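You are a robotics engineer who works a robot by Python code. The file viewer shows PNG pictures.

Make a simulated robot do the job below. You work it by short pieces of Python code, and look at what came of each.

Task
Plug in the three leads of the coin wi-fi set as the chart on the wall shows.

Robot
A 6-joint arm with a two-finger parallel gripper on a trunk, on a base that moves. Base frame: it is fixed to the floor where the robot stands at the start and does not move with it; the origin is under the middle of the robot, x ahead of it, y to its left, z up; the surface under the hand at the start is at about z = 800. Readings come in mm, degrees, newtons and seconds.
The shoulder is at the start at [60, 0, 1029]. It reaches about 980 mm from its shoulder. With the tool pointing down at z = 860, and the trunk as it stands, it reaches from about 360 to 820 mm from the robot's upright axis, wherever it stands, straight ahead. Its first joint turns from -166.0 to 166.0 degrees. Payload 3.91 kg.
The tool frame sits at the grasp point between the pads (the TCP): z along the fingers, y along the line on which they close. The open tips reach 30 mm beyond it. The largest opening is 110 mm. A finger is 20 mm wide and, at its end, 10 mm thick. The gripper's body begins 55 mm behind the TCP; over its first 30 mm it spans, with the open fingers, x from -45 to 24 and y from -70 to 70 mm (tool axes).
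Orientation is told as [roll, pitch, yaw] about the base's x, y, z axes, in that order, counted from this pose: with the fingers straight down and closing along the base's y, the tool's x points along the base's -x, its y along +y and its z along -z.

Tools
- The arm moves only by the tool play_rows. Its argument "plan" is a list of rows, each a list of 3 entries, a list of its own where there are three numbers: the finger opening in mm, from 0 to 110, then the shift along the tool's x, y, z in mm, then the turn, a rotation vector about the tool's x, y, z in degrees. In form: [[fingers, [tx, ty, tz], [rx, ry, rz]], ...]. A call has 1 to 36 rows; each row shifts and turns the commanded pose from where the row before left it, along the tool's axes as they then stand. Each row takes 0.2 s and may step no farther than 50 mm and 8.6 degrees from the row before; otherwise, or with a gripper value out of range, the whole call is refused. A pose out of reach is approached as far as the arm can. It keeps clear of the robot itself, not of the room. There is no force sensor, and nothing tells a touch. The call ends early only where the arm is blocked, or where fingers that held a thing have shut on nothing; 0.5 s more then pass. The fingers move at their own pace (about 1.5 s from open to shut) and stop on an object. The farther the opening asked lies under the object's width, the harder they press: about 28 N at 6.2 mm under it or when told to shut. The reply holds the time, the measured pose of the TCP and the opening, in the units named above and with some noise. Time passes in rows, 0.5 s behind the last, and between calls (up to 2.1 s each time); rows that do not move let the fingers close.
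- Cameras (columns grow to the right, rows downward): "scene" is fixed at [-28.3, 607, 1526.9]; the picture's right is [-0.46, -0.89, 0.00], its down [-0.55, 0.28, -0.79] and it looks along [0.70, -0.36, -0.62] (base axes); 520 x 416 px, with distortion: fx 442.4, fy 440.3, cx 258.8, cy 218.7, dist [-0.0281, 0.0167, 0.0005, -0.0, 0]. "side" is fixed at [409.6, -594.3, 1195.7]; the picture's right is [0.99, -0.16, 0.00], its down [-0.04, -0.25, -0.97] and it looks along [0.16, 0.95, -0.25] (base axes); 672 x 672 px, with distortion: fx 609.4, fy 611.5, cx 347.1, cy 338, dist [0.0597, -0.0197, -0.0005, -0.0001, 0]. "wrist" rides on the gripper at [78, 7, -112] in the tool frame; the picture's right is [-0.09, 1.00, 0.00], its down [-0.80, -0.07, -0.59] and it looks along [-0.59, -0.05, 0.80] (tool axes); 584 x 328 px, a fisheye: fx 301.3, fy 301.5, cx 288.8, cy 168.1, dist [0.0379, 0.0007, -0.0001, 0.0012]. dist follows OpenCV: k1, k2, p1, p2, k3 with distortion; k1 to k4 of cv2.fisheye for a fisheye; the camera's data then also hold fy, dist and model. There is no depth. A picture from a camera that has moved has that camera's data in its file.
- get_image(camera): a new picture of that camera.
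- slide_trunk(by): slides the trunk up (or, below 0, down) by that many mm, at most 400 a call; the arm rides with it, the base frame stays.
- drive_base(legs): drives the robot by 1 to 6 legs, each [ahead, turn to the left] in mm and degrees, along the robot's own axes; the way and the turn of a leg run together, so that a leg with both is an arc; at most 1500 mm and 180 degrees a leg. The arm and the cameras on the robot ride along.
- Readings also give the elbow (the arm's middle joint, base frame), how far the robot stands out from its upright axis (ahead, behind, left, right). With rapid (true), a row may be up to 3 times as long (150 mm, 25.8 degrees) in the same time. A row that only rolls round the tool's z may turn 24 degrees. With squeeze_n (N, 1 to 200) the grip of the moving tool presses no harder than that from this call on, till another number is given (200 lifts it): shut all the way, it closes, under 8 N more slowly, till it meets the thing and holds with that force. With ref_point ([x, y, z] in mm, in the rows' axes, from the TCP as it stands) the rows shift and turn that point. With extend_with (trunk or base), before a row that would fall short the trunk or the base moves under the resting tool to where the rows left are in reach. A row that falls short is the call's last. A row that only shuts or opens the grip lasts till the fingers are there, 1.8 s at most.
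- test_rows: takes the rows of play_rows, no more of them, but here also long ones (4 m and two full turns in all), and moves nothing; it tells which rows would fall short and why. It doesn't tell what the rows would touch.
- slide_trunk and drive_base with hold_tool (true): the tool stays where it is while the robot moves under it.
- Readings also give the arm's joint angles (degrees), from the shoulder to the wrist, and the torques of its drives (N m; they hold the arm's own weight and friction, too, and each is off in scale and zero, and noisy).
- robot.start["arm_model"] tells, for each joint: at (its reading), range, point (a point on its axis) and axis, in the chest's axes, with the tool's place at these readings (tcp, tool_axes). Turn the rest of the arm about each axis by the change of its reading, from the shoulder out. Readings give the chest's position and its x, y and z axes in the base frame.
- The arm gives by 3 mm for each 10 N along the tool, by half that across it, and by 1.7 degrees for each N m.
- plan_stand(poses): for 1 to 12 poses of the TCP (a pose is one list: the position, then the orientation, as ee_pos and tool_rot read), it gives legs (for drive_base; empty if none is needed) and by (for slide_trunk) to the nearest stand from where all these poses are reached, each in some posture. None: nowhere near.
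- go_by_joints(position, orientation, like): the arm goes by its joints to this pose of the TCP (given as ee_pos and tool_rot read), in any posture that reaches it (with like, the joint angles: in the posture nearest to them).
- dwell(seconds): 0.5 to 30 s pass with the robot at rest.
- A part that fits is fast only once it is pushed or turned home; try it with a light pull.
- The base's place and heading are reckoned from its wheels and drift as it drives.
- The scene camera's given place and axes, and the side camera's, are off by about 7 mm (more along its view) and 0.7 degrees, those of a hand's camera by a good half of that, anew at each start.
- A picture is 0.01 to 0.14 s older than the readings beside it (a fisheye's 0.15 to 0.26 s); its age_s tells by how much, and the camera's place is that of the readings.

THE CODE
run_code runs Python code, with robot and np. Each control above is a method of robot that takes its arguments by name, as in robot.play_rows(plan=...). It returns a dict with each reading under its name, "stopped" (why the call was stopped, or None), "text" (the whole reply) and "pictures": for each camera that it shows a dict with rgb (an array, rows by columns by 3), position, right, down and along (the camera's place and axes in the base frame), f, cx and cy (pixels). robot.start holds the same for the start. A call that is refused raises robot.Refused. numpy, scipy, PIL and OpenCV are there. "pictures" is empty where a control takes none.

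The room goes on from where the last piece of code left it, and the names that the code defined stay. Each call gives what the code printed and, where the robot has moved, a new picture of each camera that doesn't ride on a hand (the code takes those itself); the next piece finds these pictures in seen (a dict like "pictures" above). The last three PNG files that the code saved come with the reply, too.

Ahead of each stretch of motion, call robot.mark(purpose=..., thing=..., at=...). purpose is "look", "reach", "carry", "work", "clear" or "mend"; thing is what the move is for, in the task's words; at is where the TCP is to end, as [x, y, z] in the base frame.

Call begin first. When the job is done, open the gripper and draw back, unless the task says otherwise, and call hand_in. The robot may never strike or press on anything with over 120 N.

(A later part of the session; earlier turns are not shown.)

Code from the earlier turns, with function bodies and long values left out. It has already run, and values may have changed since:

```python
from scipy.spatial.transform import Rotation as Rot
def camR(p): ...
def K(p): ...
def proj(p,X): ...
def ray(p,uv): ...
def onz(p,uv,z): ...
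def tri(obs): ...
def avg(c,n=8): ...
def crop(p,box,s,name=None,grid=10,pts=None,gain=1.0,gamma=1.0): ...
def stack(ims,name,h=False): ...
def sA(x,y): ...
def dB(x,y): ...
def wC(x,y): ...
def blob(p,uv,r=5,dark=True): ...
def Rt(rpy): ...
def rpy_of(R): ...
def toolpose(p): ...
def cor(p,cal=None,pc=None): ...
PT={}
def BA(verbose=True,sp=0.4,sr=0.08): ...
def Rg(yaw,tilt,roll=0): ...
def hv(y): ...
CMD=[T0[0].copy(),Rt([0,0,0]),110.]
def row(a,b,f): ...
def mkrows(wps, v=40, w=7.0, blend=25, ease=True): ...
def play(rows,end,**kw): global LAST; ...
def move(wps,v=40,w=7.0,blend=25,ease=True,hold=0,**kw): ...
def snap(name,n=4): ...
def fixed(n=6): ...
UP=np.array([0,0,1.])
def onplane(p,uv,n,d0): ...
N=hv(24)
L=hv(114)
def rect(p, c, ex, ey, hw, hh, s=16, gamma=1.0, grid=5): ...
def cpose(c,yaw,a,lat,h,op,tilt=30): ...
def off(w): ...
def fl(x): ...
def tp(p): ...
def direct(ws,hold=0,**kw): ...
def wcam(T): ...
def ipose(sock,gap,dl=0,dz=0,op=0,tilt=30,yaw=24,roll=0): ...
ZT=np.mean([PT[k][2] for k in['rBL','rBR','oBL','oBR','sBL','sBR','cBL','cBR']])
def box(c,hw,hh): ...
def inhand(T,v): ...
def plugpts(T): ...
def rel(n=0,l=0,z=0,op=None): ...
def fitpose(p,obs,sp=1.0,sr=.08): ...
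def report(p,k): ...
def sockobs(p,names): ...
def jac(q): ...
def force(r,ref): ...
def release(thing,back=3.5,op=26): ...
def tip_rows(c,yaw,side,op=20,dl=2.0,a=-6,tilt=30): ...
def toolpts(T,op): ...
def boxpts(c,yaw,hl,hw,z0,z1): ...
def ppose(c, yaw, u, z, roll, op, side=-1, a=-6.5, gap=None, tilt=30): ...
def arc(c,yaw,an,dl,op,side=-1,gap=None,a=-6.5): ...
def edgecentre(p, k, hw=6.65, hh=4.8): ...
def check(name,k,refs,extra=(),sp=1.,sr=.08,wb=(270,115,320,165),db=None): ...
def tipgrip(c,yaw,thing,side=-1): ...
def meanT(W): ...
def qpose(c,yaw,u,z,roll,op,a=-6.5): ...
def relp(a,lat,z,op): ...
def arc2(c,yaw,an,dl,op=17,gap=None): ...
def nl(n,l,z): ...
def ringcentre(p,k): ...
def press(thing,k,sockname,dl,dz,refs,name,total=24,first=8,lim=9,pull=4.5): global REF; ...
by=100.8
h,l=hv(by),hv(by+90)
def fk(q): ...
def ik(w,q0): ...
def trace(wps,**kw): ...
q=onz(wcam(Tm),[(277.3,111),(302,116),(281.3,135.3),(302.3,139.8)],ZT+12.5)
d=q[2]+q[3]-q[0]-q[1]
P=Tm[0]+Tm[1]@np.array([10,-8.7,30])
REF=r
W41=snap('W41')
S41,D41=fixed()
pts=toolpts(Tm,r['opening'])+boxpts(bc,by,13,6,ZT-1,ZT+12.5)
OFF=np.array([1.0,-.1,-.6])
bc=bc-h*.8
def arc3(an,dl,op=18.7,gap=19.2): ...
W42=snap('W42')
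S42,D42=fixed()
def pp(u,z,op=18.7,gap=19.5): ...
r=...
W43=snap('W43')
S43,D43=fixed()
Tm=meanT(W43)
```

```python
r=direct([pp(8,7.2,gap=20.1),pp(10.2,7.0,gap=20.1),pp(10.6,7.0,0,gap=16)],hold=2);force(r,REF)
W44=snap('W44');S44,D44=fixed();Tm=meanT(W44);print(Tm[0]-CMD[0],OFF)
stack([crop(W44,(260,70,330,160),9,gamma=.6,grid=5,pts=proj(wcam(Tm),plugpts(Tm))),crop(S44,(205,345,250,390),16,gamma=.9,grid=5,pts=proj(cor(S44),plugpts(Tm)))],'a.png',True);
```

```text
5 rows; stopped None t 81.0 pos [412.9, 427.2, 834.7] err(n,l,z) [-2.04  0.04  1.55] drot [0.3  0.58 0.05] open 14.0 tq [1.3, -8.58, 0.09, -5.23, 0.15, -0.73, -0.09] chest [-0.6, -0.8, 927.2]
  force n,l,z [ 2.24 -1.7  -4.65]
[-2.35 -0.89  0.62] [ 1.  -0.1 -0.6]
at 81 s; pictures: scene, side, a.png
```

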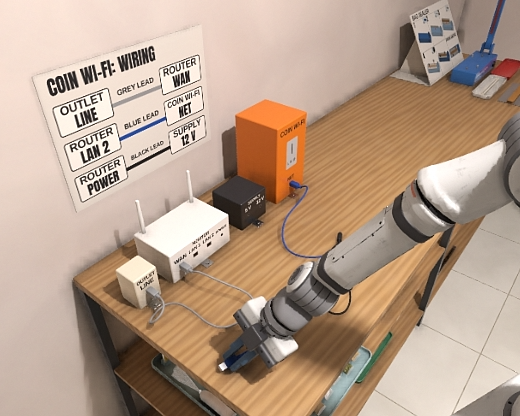

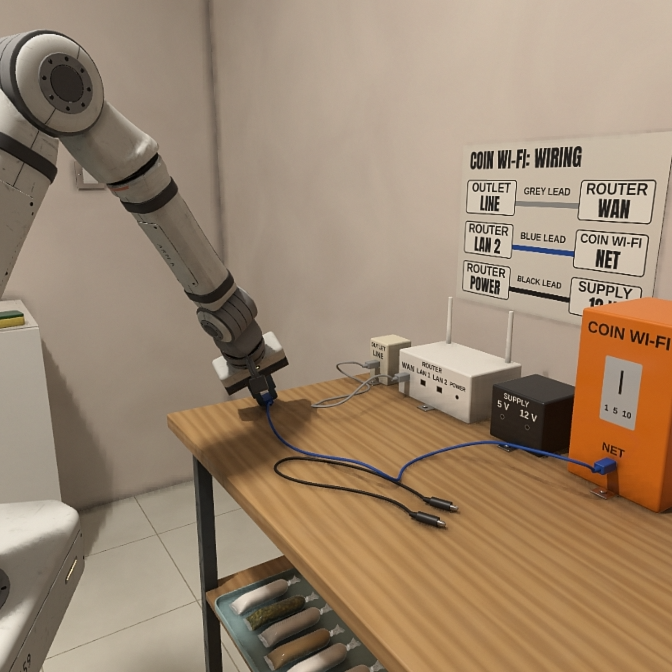

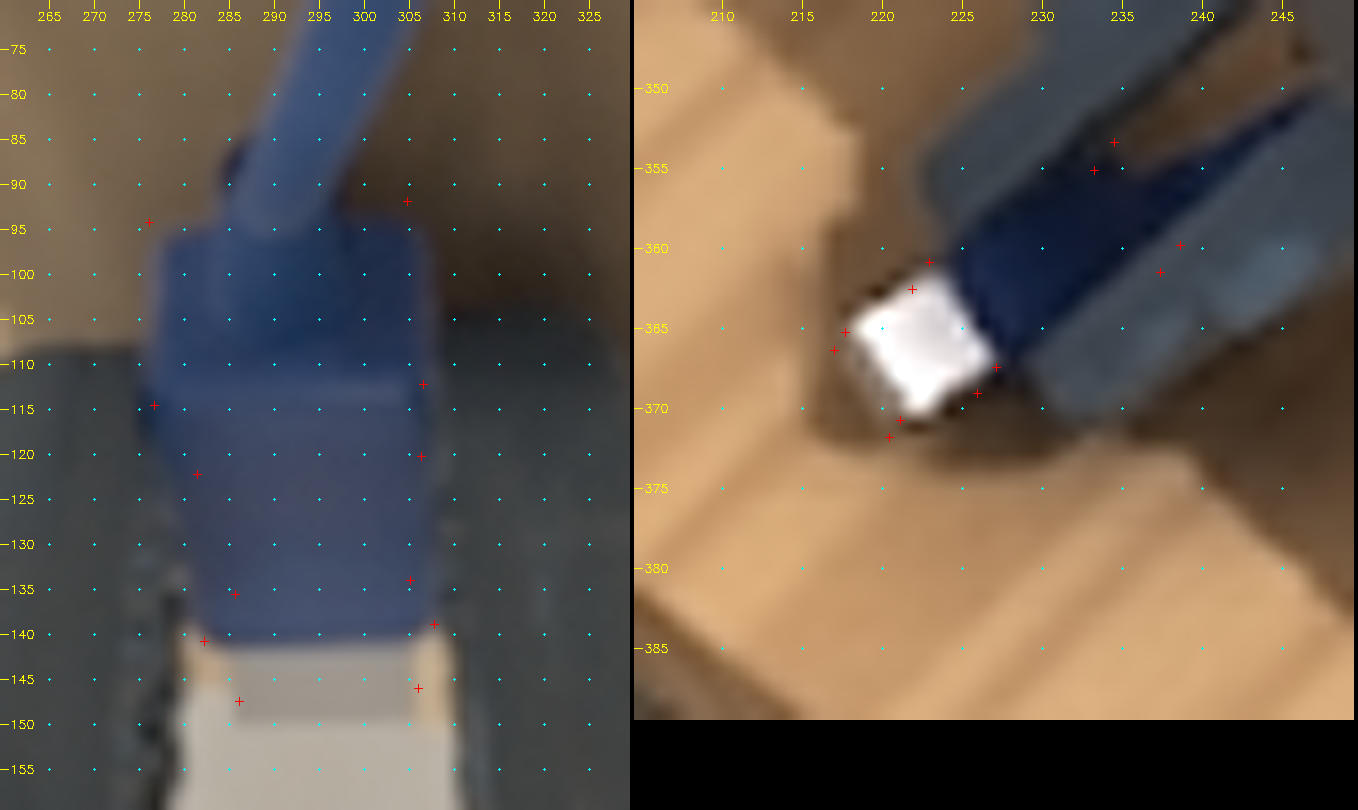

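```python
nt=Rg(0,30).T@np.array([38,0,-25.9]);TILT=25.7;Rp=Rg(0,TILT);NOSE=Rp@nt;print(NOSE)
w=ipose('LAN2',22,tilt=TILT)
p0=CMD[0].copy()
wps=[(p0+UP*72-L*18+N*8,Rg(by-12,29,-10),0),(nl(-150,62,108),Rg(38,TILT),0),w]
print(trace(wps,v=30,blend=50)[::3])
t=robot.test_rows(plan=mkrows(wps,v=30,blend=50));print(t['text'])
if 'every row' in t['text']:
    robot.mark(purpose='carry',thing='second plug of the blue lead, to the router LAN 2 socket',at=fl(ipose('LAN2',-12,tilt=TILT)[0]))
    r=move(wps,v=30,blend=50,hold=2)
    v=check('W45','LAN2',['LAN2','5V','12V'],wb=(265,80,325,175),db=(390,370,450,415))
    crop(W45,(0,0,584,328),3,'b.png',grid=20);
```

```text
[ 35.95   0.   -28.68]
[[ -45.57   35.31    0.    121.88  133.19   16.98 -190.14]
 [ -42.25   28.52    0.    117.36   64.46   15.02 -106.77]
 [ -37.76   28.73    0.    115.09   48.31   12.59  -75.9 ]
 [ -33.39   30.52    0.    110.64   22.74   13.22  -35.8 ]
 [ -30.87   37.15    0.    100.7     2.28   16.47   -3.54]
 [ -30.33   45.29    0.     89.12   -7.96   20.2    13.18]]
every row is in reach
18 rows; stopped None t 84.8 pos [664.0, 338.2, 864.7] err(n,l,z) [ 2.54 -3.01 -2.45] drot [0.33 0.37 0.12] open 13.9 tq [-0.65, -16.4, 0.22, -7.66, 0.01, -0.55, 0.0] chest [0.3, -0.4, 928.1]
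LAN2 size 13.013113981320354 9.18089872149595
5V ring 0.9499999999999993 -0.15000000000000036 0.7721199
12V ring 0.8499999999999996 -0.34999999999999964 0.7312647
pose fit [-0.69  0.88  0.13 -0.06 -0.02  0.03] res px [ 0.02 -0.07  0.05 -0.03 -0.06  0.13]
nose-sock n,l,z [-19.05  -1.56  -4.43]
at 85 s; pictures: scene, side, a.png, b.png
```

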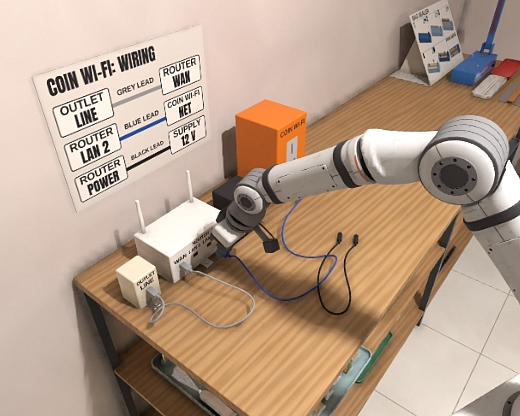

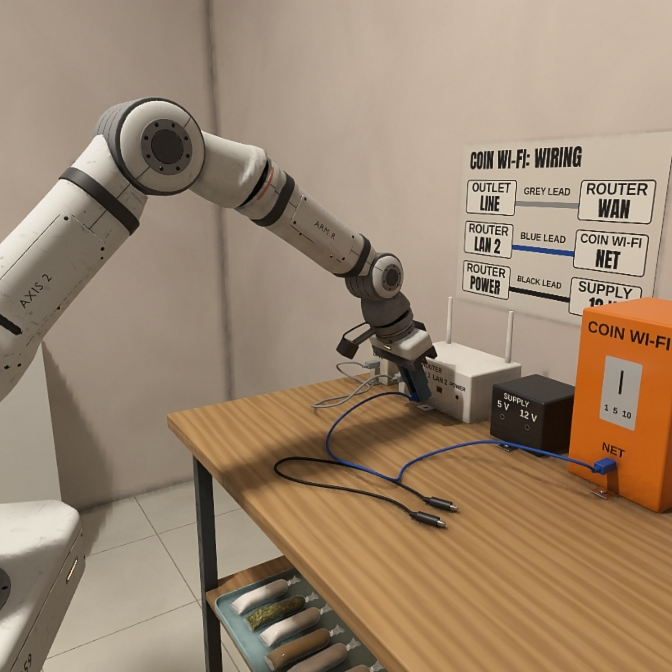

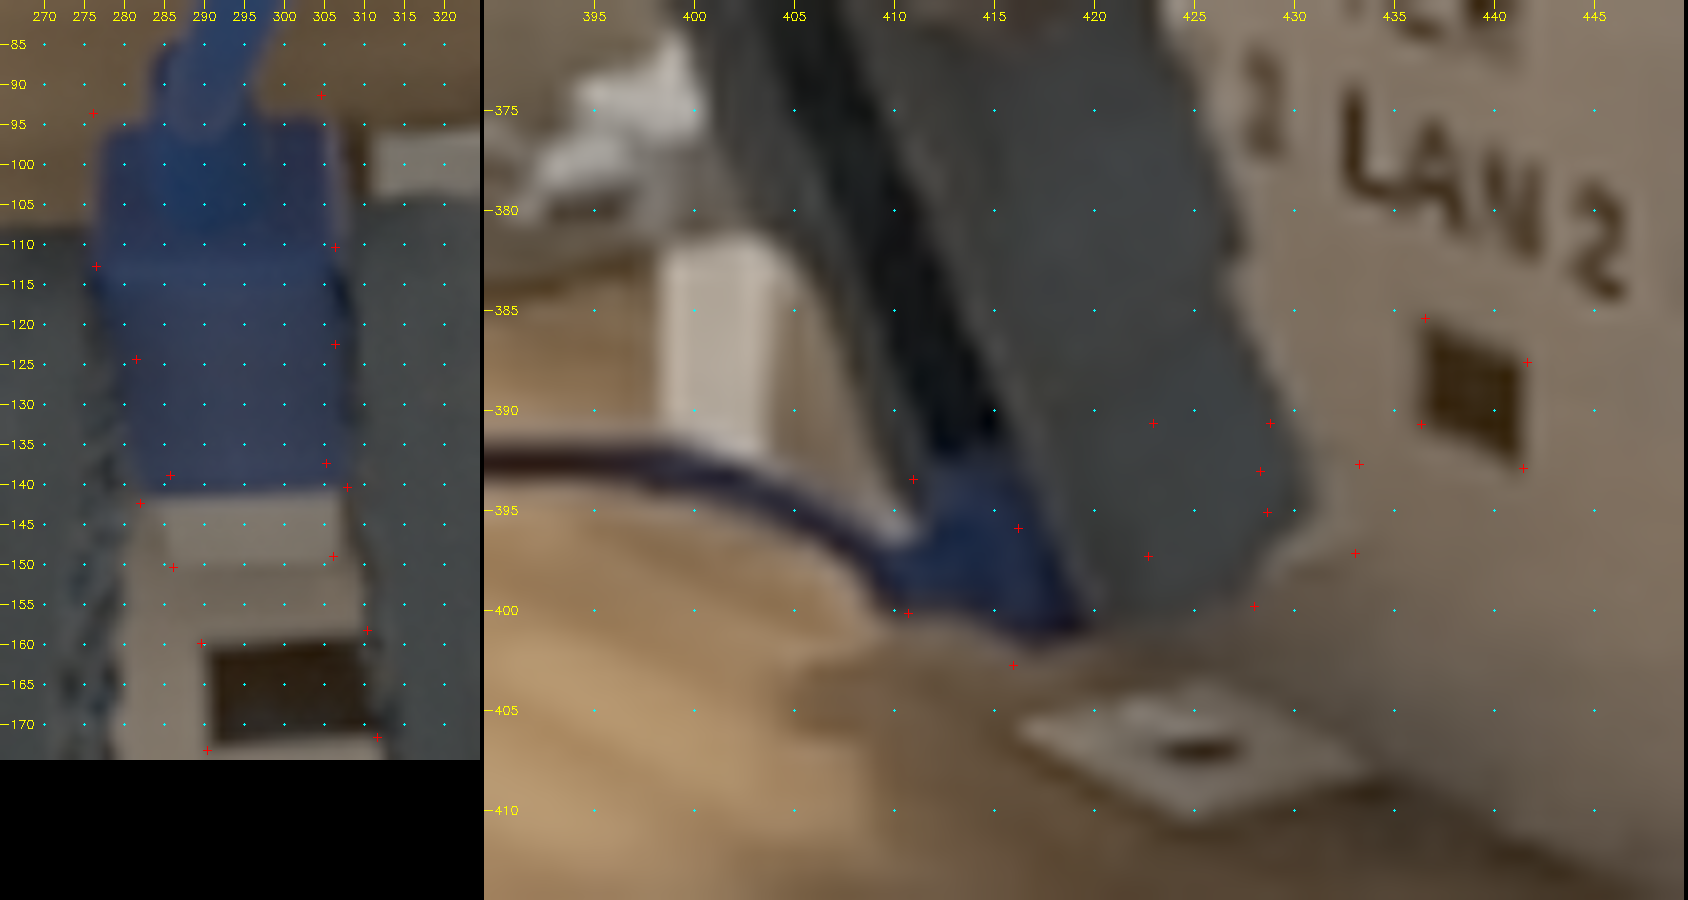

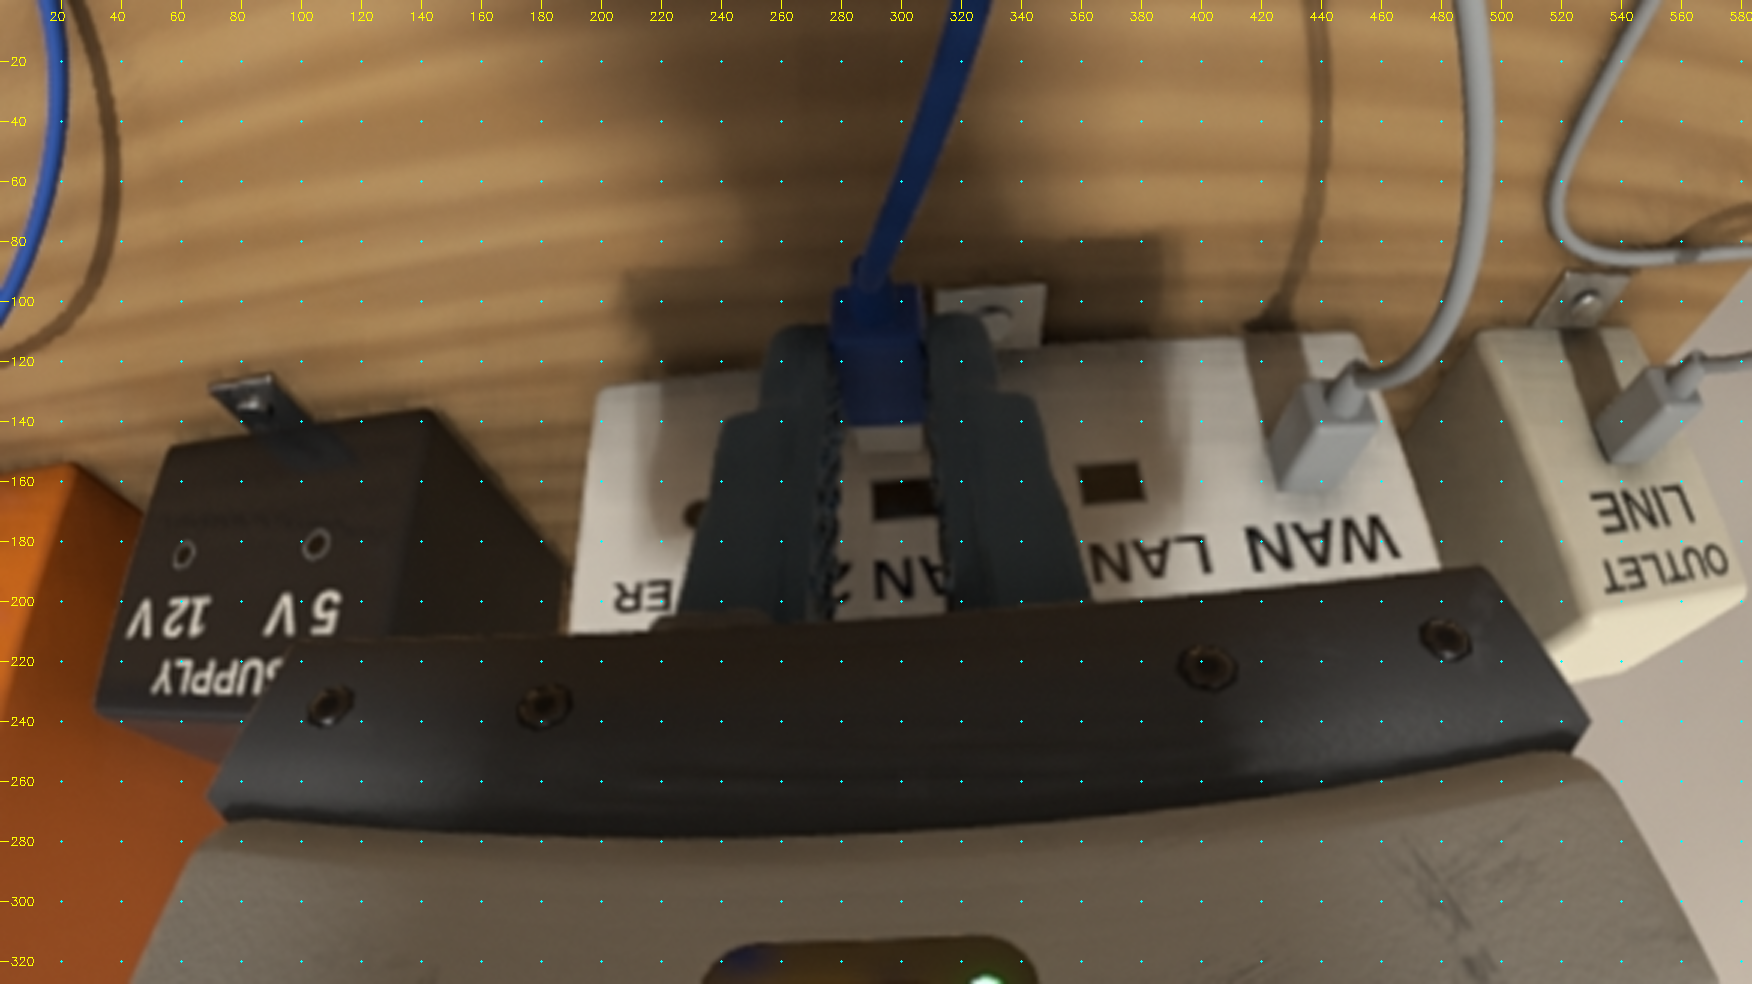

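```python
fitpose(W45,[(PT['LAN2'],edgecentre(W45,'LAN2')),(PT['LAN1'],edgecentre(W45,'LAN1')),(PT['5V'],ringcentre(W45,'5V')),(PT['12V'],ringcentre(W45,'12V'))]);v=report(W45,'LAN2')
T=tp(W45);print(Rot.from_matrix(T[1]@CMD[1].T).as_rotvec(degrees=True))
CMD[1]=Rot.from_rotvec(np.radians([.27,.3,0])).as_matrix()@CMD[1];CMD[0]=T[0]+UP*.6
w=ipose('LAN2',2.8,dl=-.3,dz=0,tilt=TILT,roll=-2.2)
r=move([w],v=9,hold=2)
v=check('W46','LAN2',['LAN1','5V','12V'],wb=(270,120,320,170))
```

```text
LAN2 size 13.021121911965832 9.133315562324327
LAN1 size 13.427711376720126 9.512225520985575
5V ring 0.05000000000000071 0.05000000000000071 0.7744263
12V ring -0.05000000000000071 -0.15000000000000036 0.7340765
pose fit [-0.4   0.88 -0.05 -0.08 -0.04  0.  ] res px [ 0.24  0.01 -0.2  -0.08  0.05 -0.07 -0.12  0.16]
nose-sock n,l,z [-18.79  -1.71  -4.61]
[0.25 0.21 0.03]
6 rows; stopped None t 86.0 pos [676.0, 347.8, 868.7] err(n,l,z) [-1.79  0.08  1.57] drot [-0.04 -0.04  0.12] open 13.9 tq [-0.15, -16.7, -0.15, -7.46, 0.04, -0.5, -0.03] chest [0.3, -0.5, 928.0]
LAN1 size 13.610429604513081 9.7525376175562
5V ring 0.4499999999999993 -2.0500000000000007 0.7291268
12V ring 0.34999999999999964 -1.8499999999999996 0.7617283
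pose fit [ 0.92 -0.05  1.5   0.01 -0.01 -0.03] res px [-0.02  0.04  0.1   0.09 -0.11 -0.09]
nose-sock n,l,z [-4.09  1.14  1.56]
at 86 s; pictures: scene, side, a.png
```

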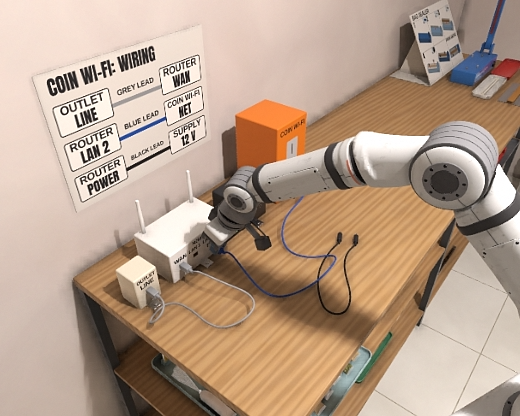

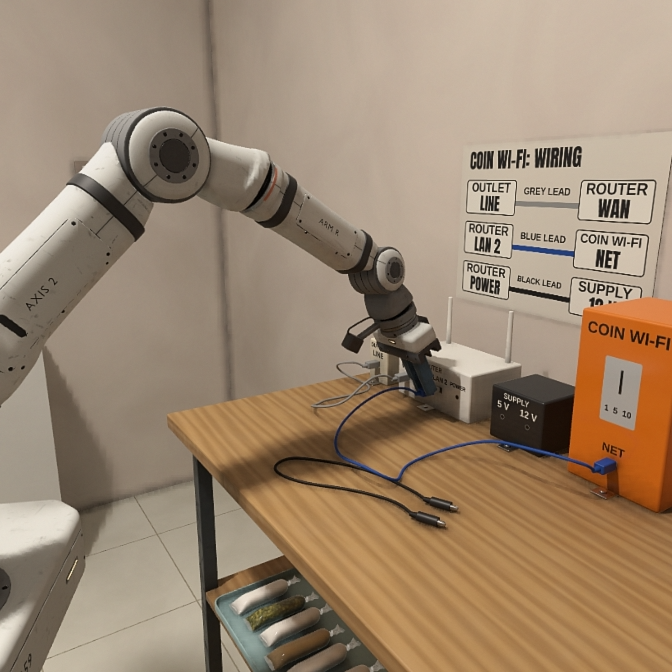

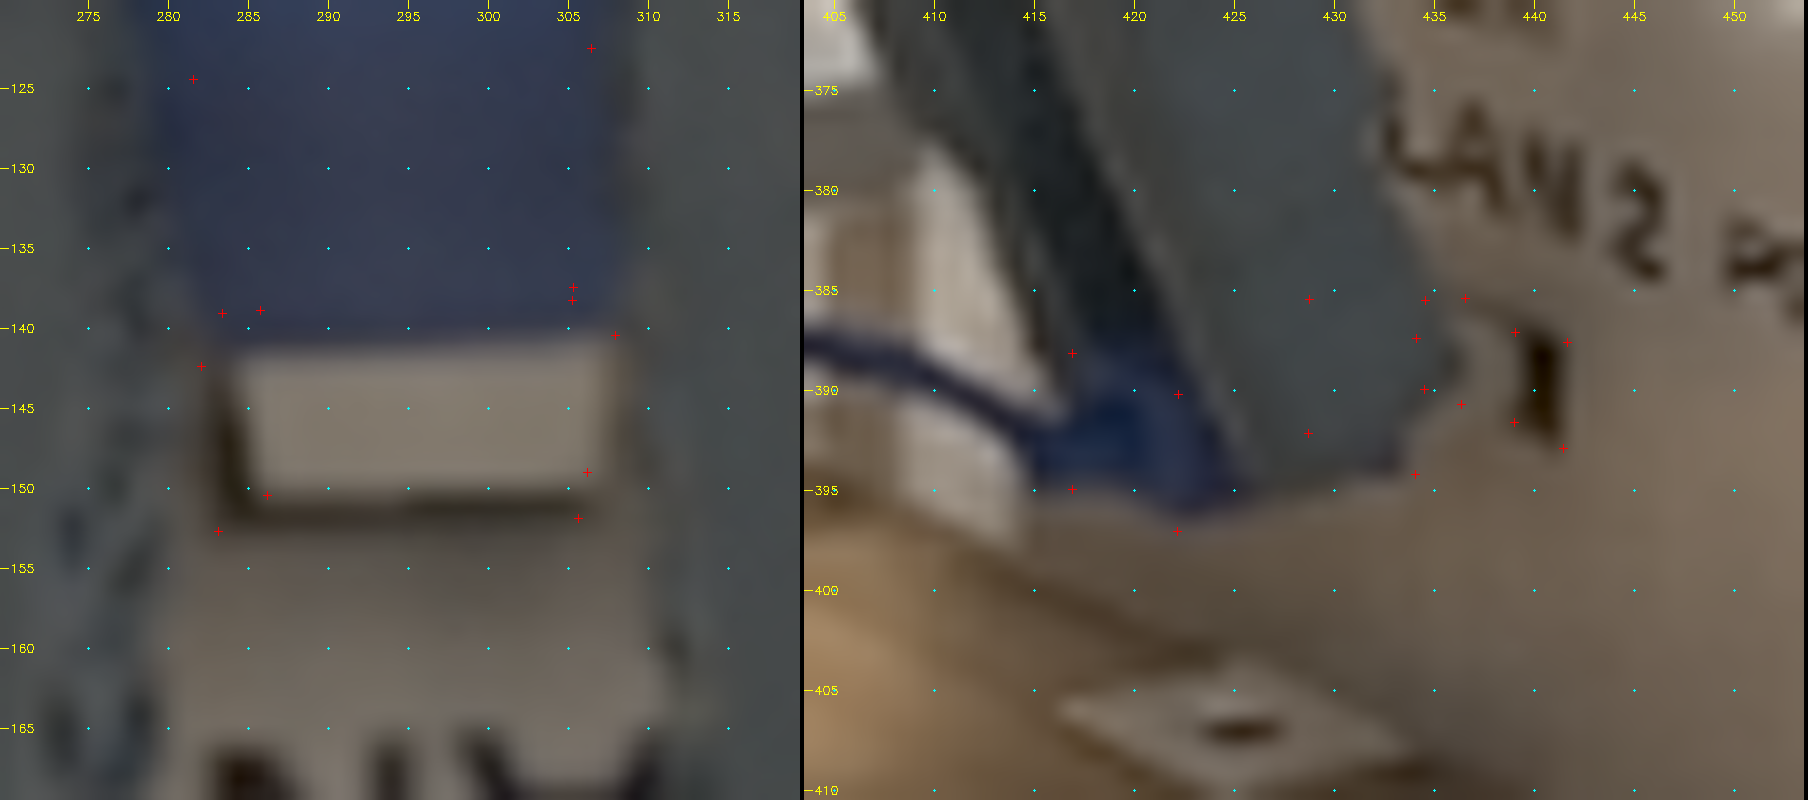

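```python
r=direct([rel(2,-1.1,-1.7)],hold=1)
v=check('W47','LAN2',['LAN1','5V','12V'],wb=(270,120,320,170))
import shutil;shutil.copy('a.png','b.png')
if abs(v[1])<1 and abs(v[2]+.3)<1:
    v=press('second plug of the blue lead','LAN2','router LAN 2',-v[1],-v[2]-.3,['LAN1','5V','12V'],'W48',total=21.5-v[0])
```

```text
2 rows; stopped None t 86.6 pos [676.6, 349.3, 869.1] err(n,l,z) [-2.63  2.31  3.67] drot [-0.04 -0.04  0.12] open 13.9 tq [-0.61, -16.65, -0.06, -7.95, -0.01, -0.47, 0.0] chest [0.5, -0.4, 928.0]
LAN1 size 13.499641051321584 9.255988209387809
5V ring 1.0500000000000007 -2.1500000000000004 0.72978806
12V ring 0.8499999999999996 -2.0500000000000007 0.760877
pose fit [-0.48  0.96  2.1  -0.01 -0.01 -0.01] res px [ 0.04  0.02  0.03  0.07 -0.07 -0.04]
nose-sock n,l,z [-3.78  1.12  1.01]
at 87 s; pictures: scene, side, a.png, b.png
```

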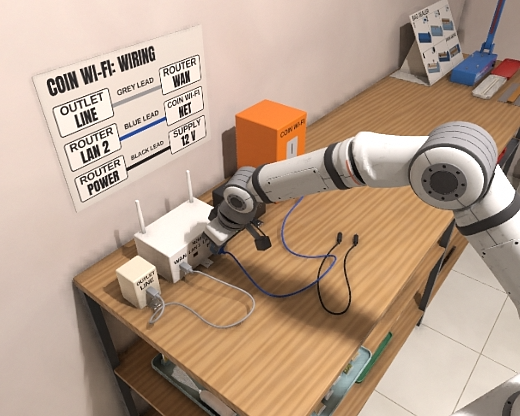

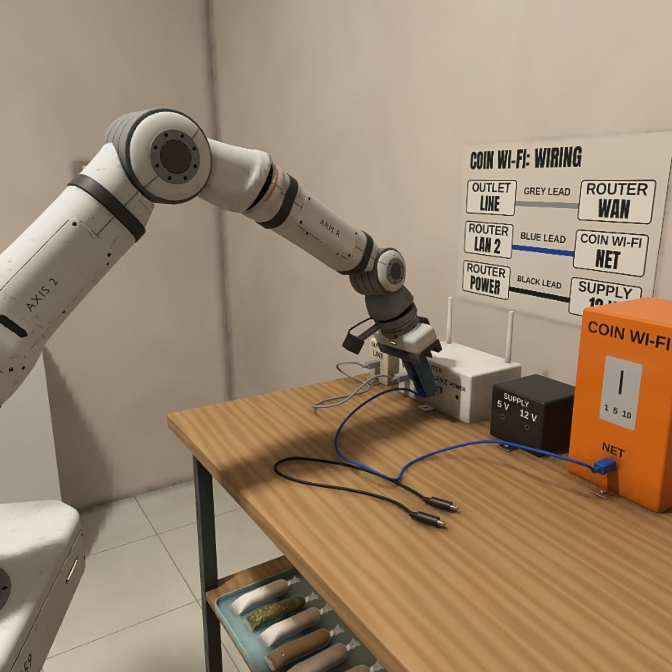

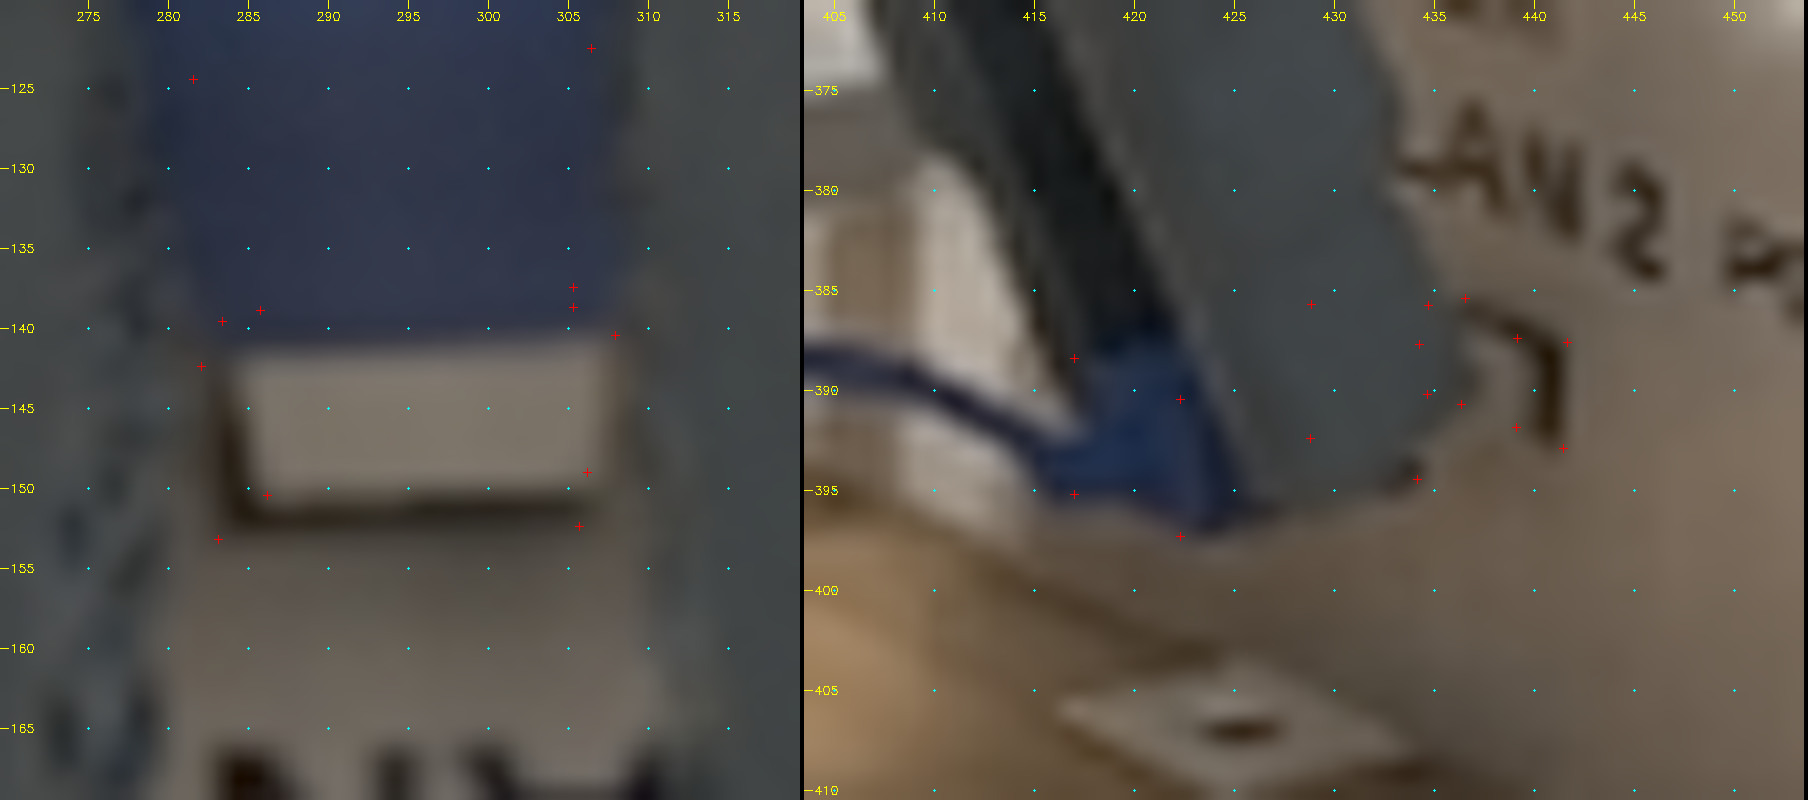

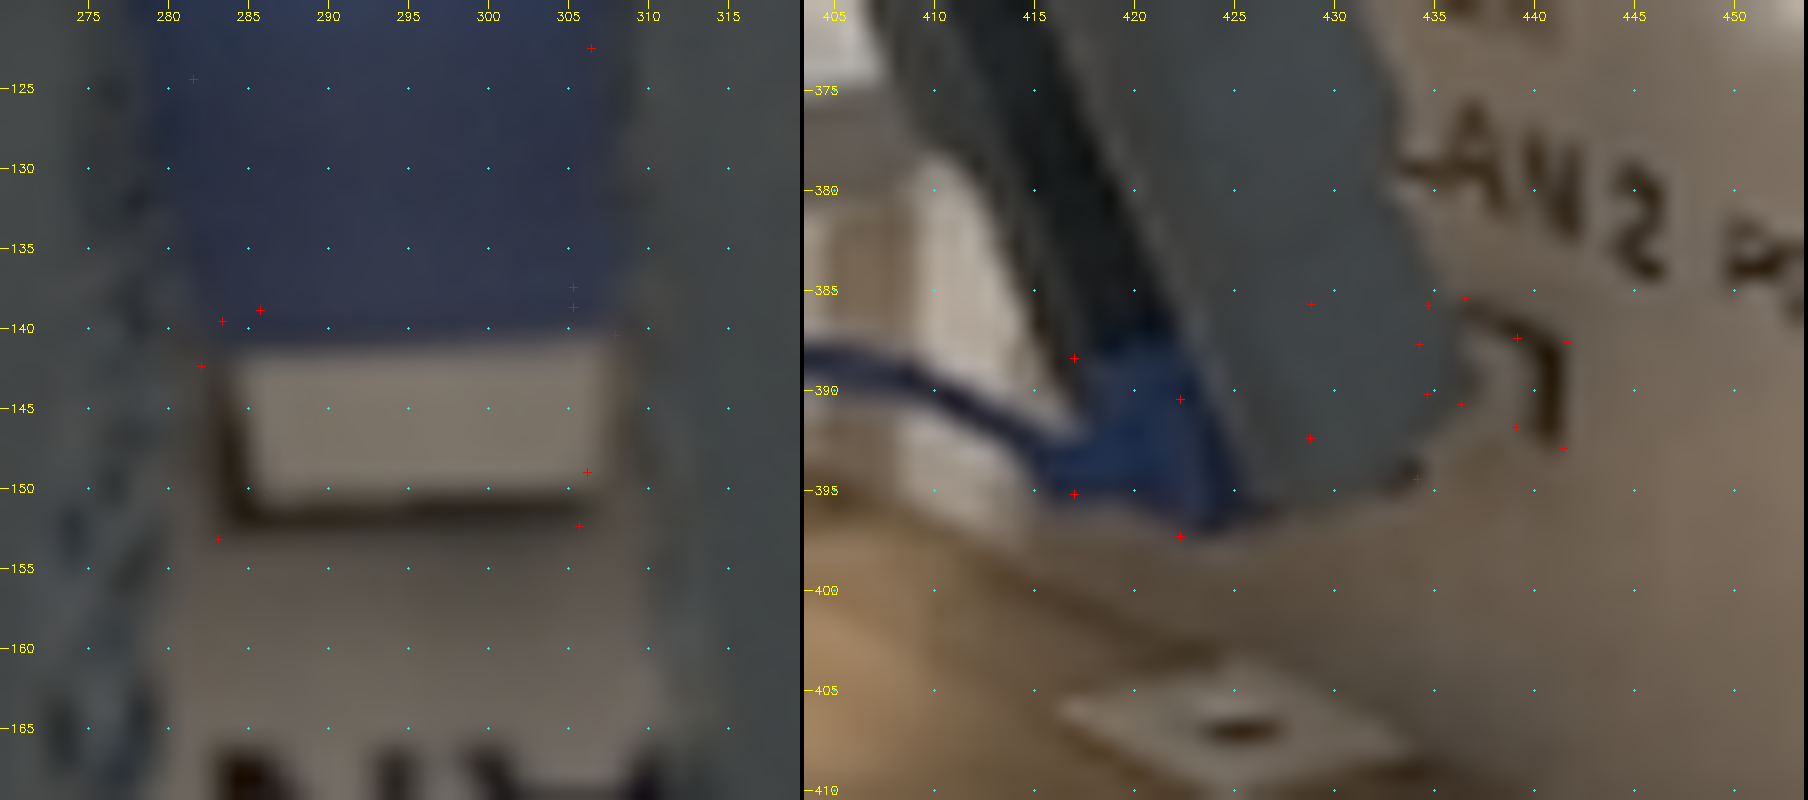

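```python
r=direct([rel(.8,-1.0,-.3)],hold=1)
v=check('W47','LAN2',['LAN1','5V','12V'],wb=(270,120,320,170),sp=2)
shutil.copy('a.png','b.png')
if abs(v[1])<.9 and abs(v[2]+.2)<1.1:
    v=press('second plug of the blue lead','LAN2','router LAN 2',-v[1]*.5,(-v[2]-.3)*.7,['LAN1','5V','12V'],'W48',total=21-v[0])
```

```text
2 rows; stopped None t 87.0 pos [677.7, 347.9, 868.8] err(n,l,z) [-2.99  1.58  3.67] drot [-0.04 -0.04  0.12] open 13.9 tq [-0.92, -16.45, 0.37, -7.85, -0.2, -0.5, 0.09] chest [0.4, -0.4, 928.0]
LAN1 size 13.436332092876347 9.54932341075104
5V ring 0.34999999999999964 2.45 0.7147705
12V ring 0.34999999999999964 2.45 0.77947575
pose fit [-0.32  1.13 -0.41  0.01  0.01 -0.01] res px [-0.    0.01  0.04 -0.02 -0.03  0.  ]
nose-sock n,l,z [-2.82  0.15  0.54]
3 rows; stopped None t 88.1 pos [683.8, 350.3, 868.1] err(n,l,z) [-4.45  1.37  3.56] drot [-0.09  0.27  0.26] open 13.9 tq [1.91, -16.78, 0.06, -9.13, -0.69, -0.89, 0.11] chest [-0.1, -0.4, 928.1]
  force n,l,z [ 2.56 -3.42  0.61]
5 rows; stopped None t 89.2 pos [691.7, 354.8, 869.4] err(n,l,z) [-11.22   2.27   5.16] drot [-0.43  1.21  0.2 ] open 13.9 tq [4.59, -17.37, -0.09, -15.38, -1.14, -4.59, 0.0] chest [-1.1, -0.3, 928.2]
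  force n,l,z [20.52 -4.32 -0.35]
LAN1 size 13.822677404251223 9.525962338121502
5V ring 0.8499999999999996 -3.3499999999999996 0.7696183
12V ring 0.9499999999999993 -3.25 0.744063
pose fit [ 1.15 -0.01  1.93 -0.16 -0.09  0.03] res px [-0.01 -0.04  0.09  0.17 -0.09 -0.12]
nose-sock n,l,z [11.91 -0.68 -1.19]
5 rows; stopped None t 90.4 pos [687.9, 352.0, 867.6] err(n,l,z) [-0.11  1.25  3.06] drot [ 0.22 -0.58  0.22] open 13.9 tq [1.12, -17.35, 0.02, -5.2, -0.01, 1.31, 0.0] chest [0.4, 0.4, 927.4]
  force n,l,z [-9.21 -2.01  2.02]
LAN1 size 13.60263726058965 9.393232257997758
5V ring 1.9499999999999993 -1.75 0.7790705
12V ring 2.1500000000000004 -1.4499999999999993 0.7337943
pose fit [ 1.18  0.91  0.76  0.03 -0.   -0.03] res px [-0.01 -0.01  0.05  0.15 -0.05 -0.14]
nose-sock n,l,z [10.54 -0.48 -0.5 ]
at 90 s; pictures: scene, side, b.png, a.png
```

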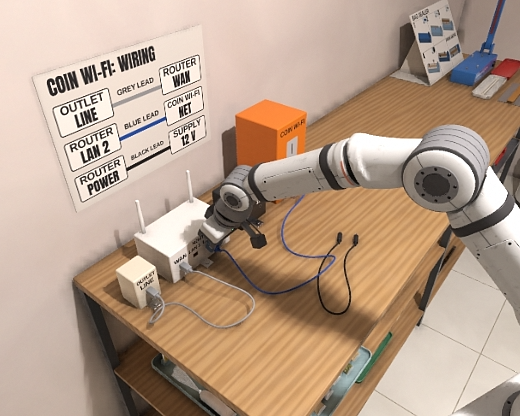

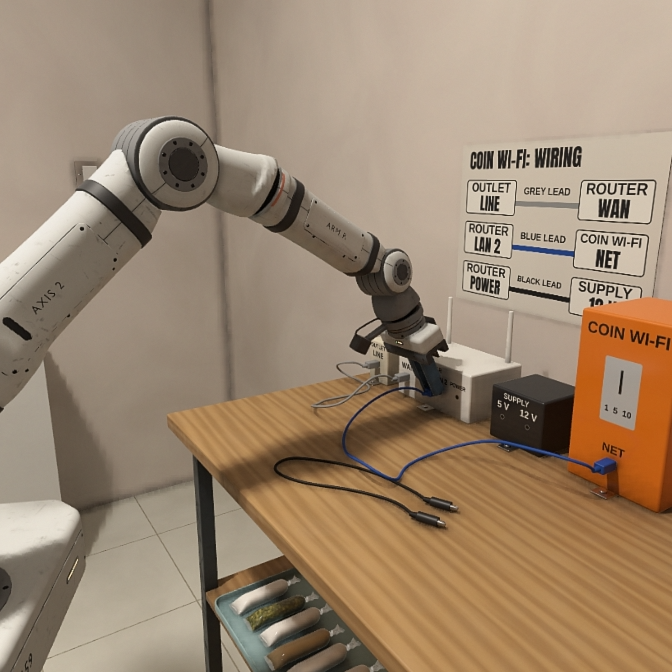

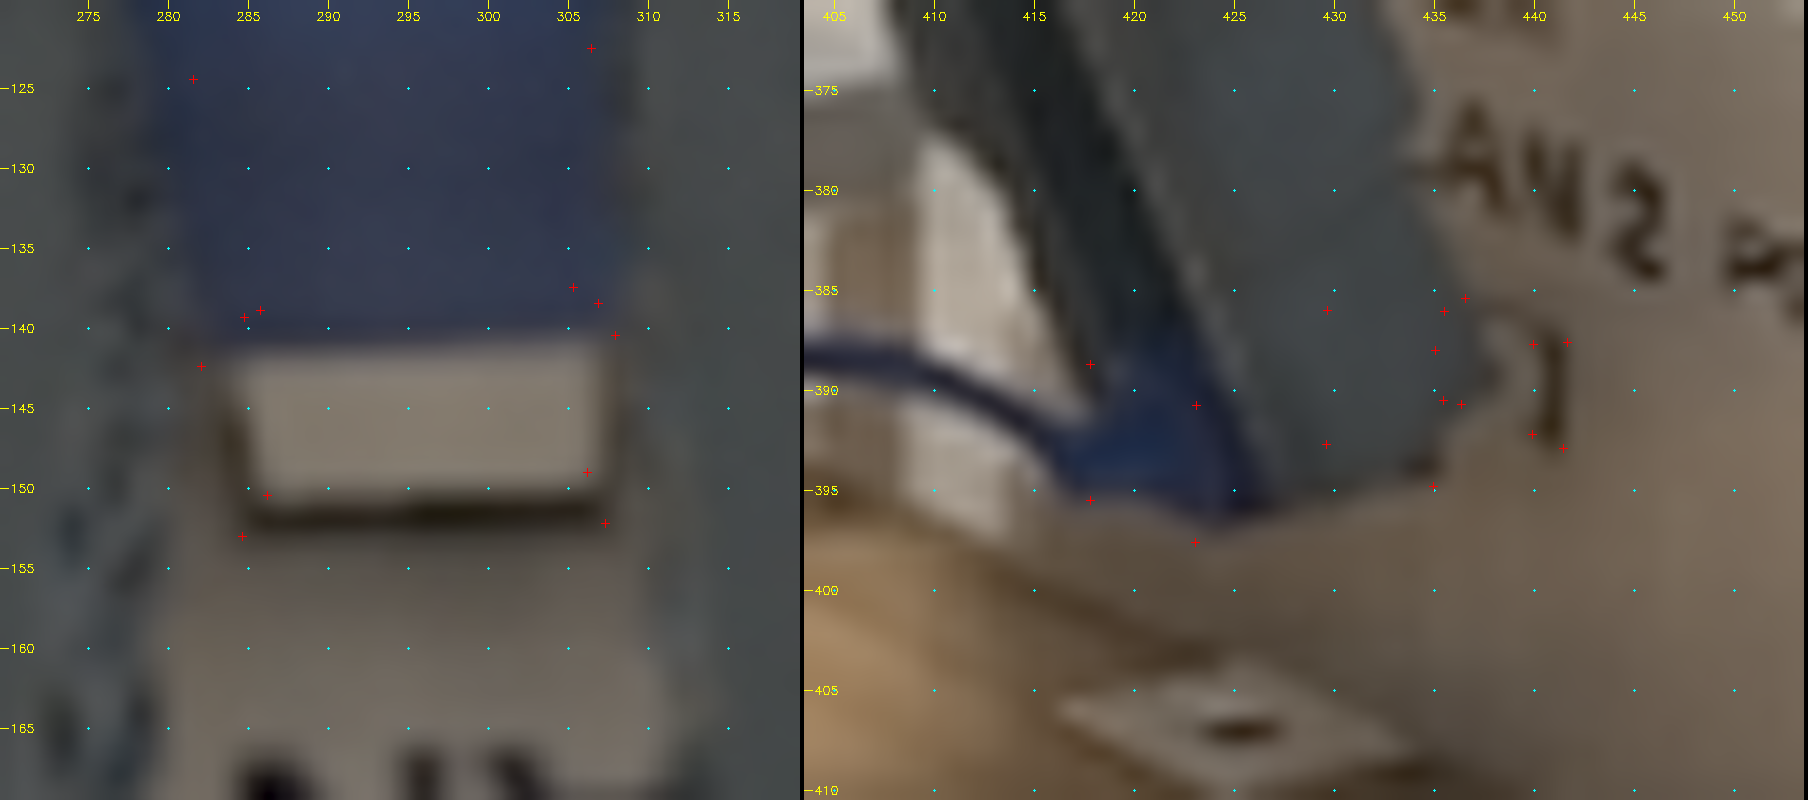

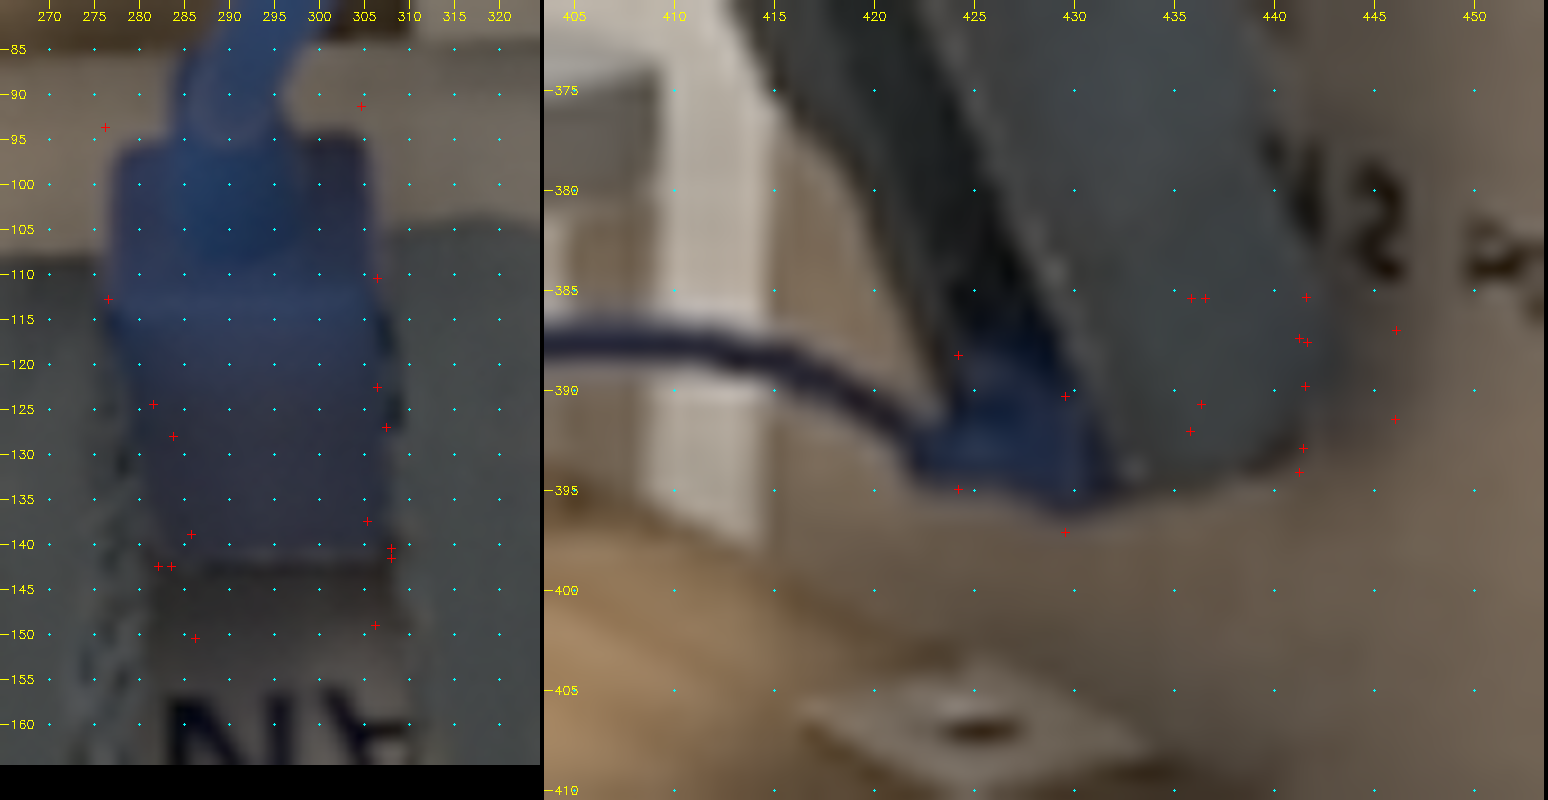

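```python
W49=snap('W49');S49,D49=fixed()
stack([stack([crop(p,(270,85,320,175),8,gamma=.55,grid=5) for p in(W47,W48a,W49,W20,W21)],None,True),stack([crop(p,(410,375,450,405),16,gamma=.7,grid=5) for p in(D47,D48a,D49)],None,True)],'a.png');
```

```text
at 90 s; pictures: none, as the robot has not moved
```

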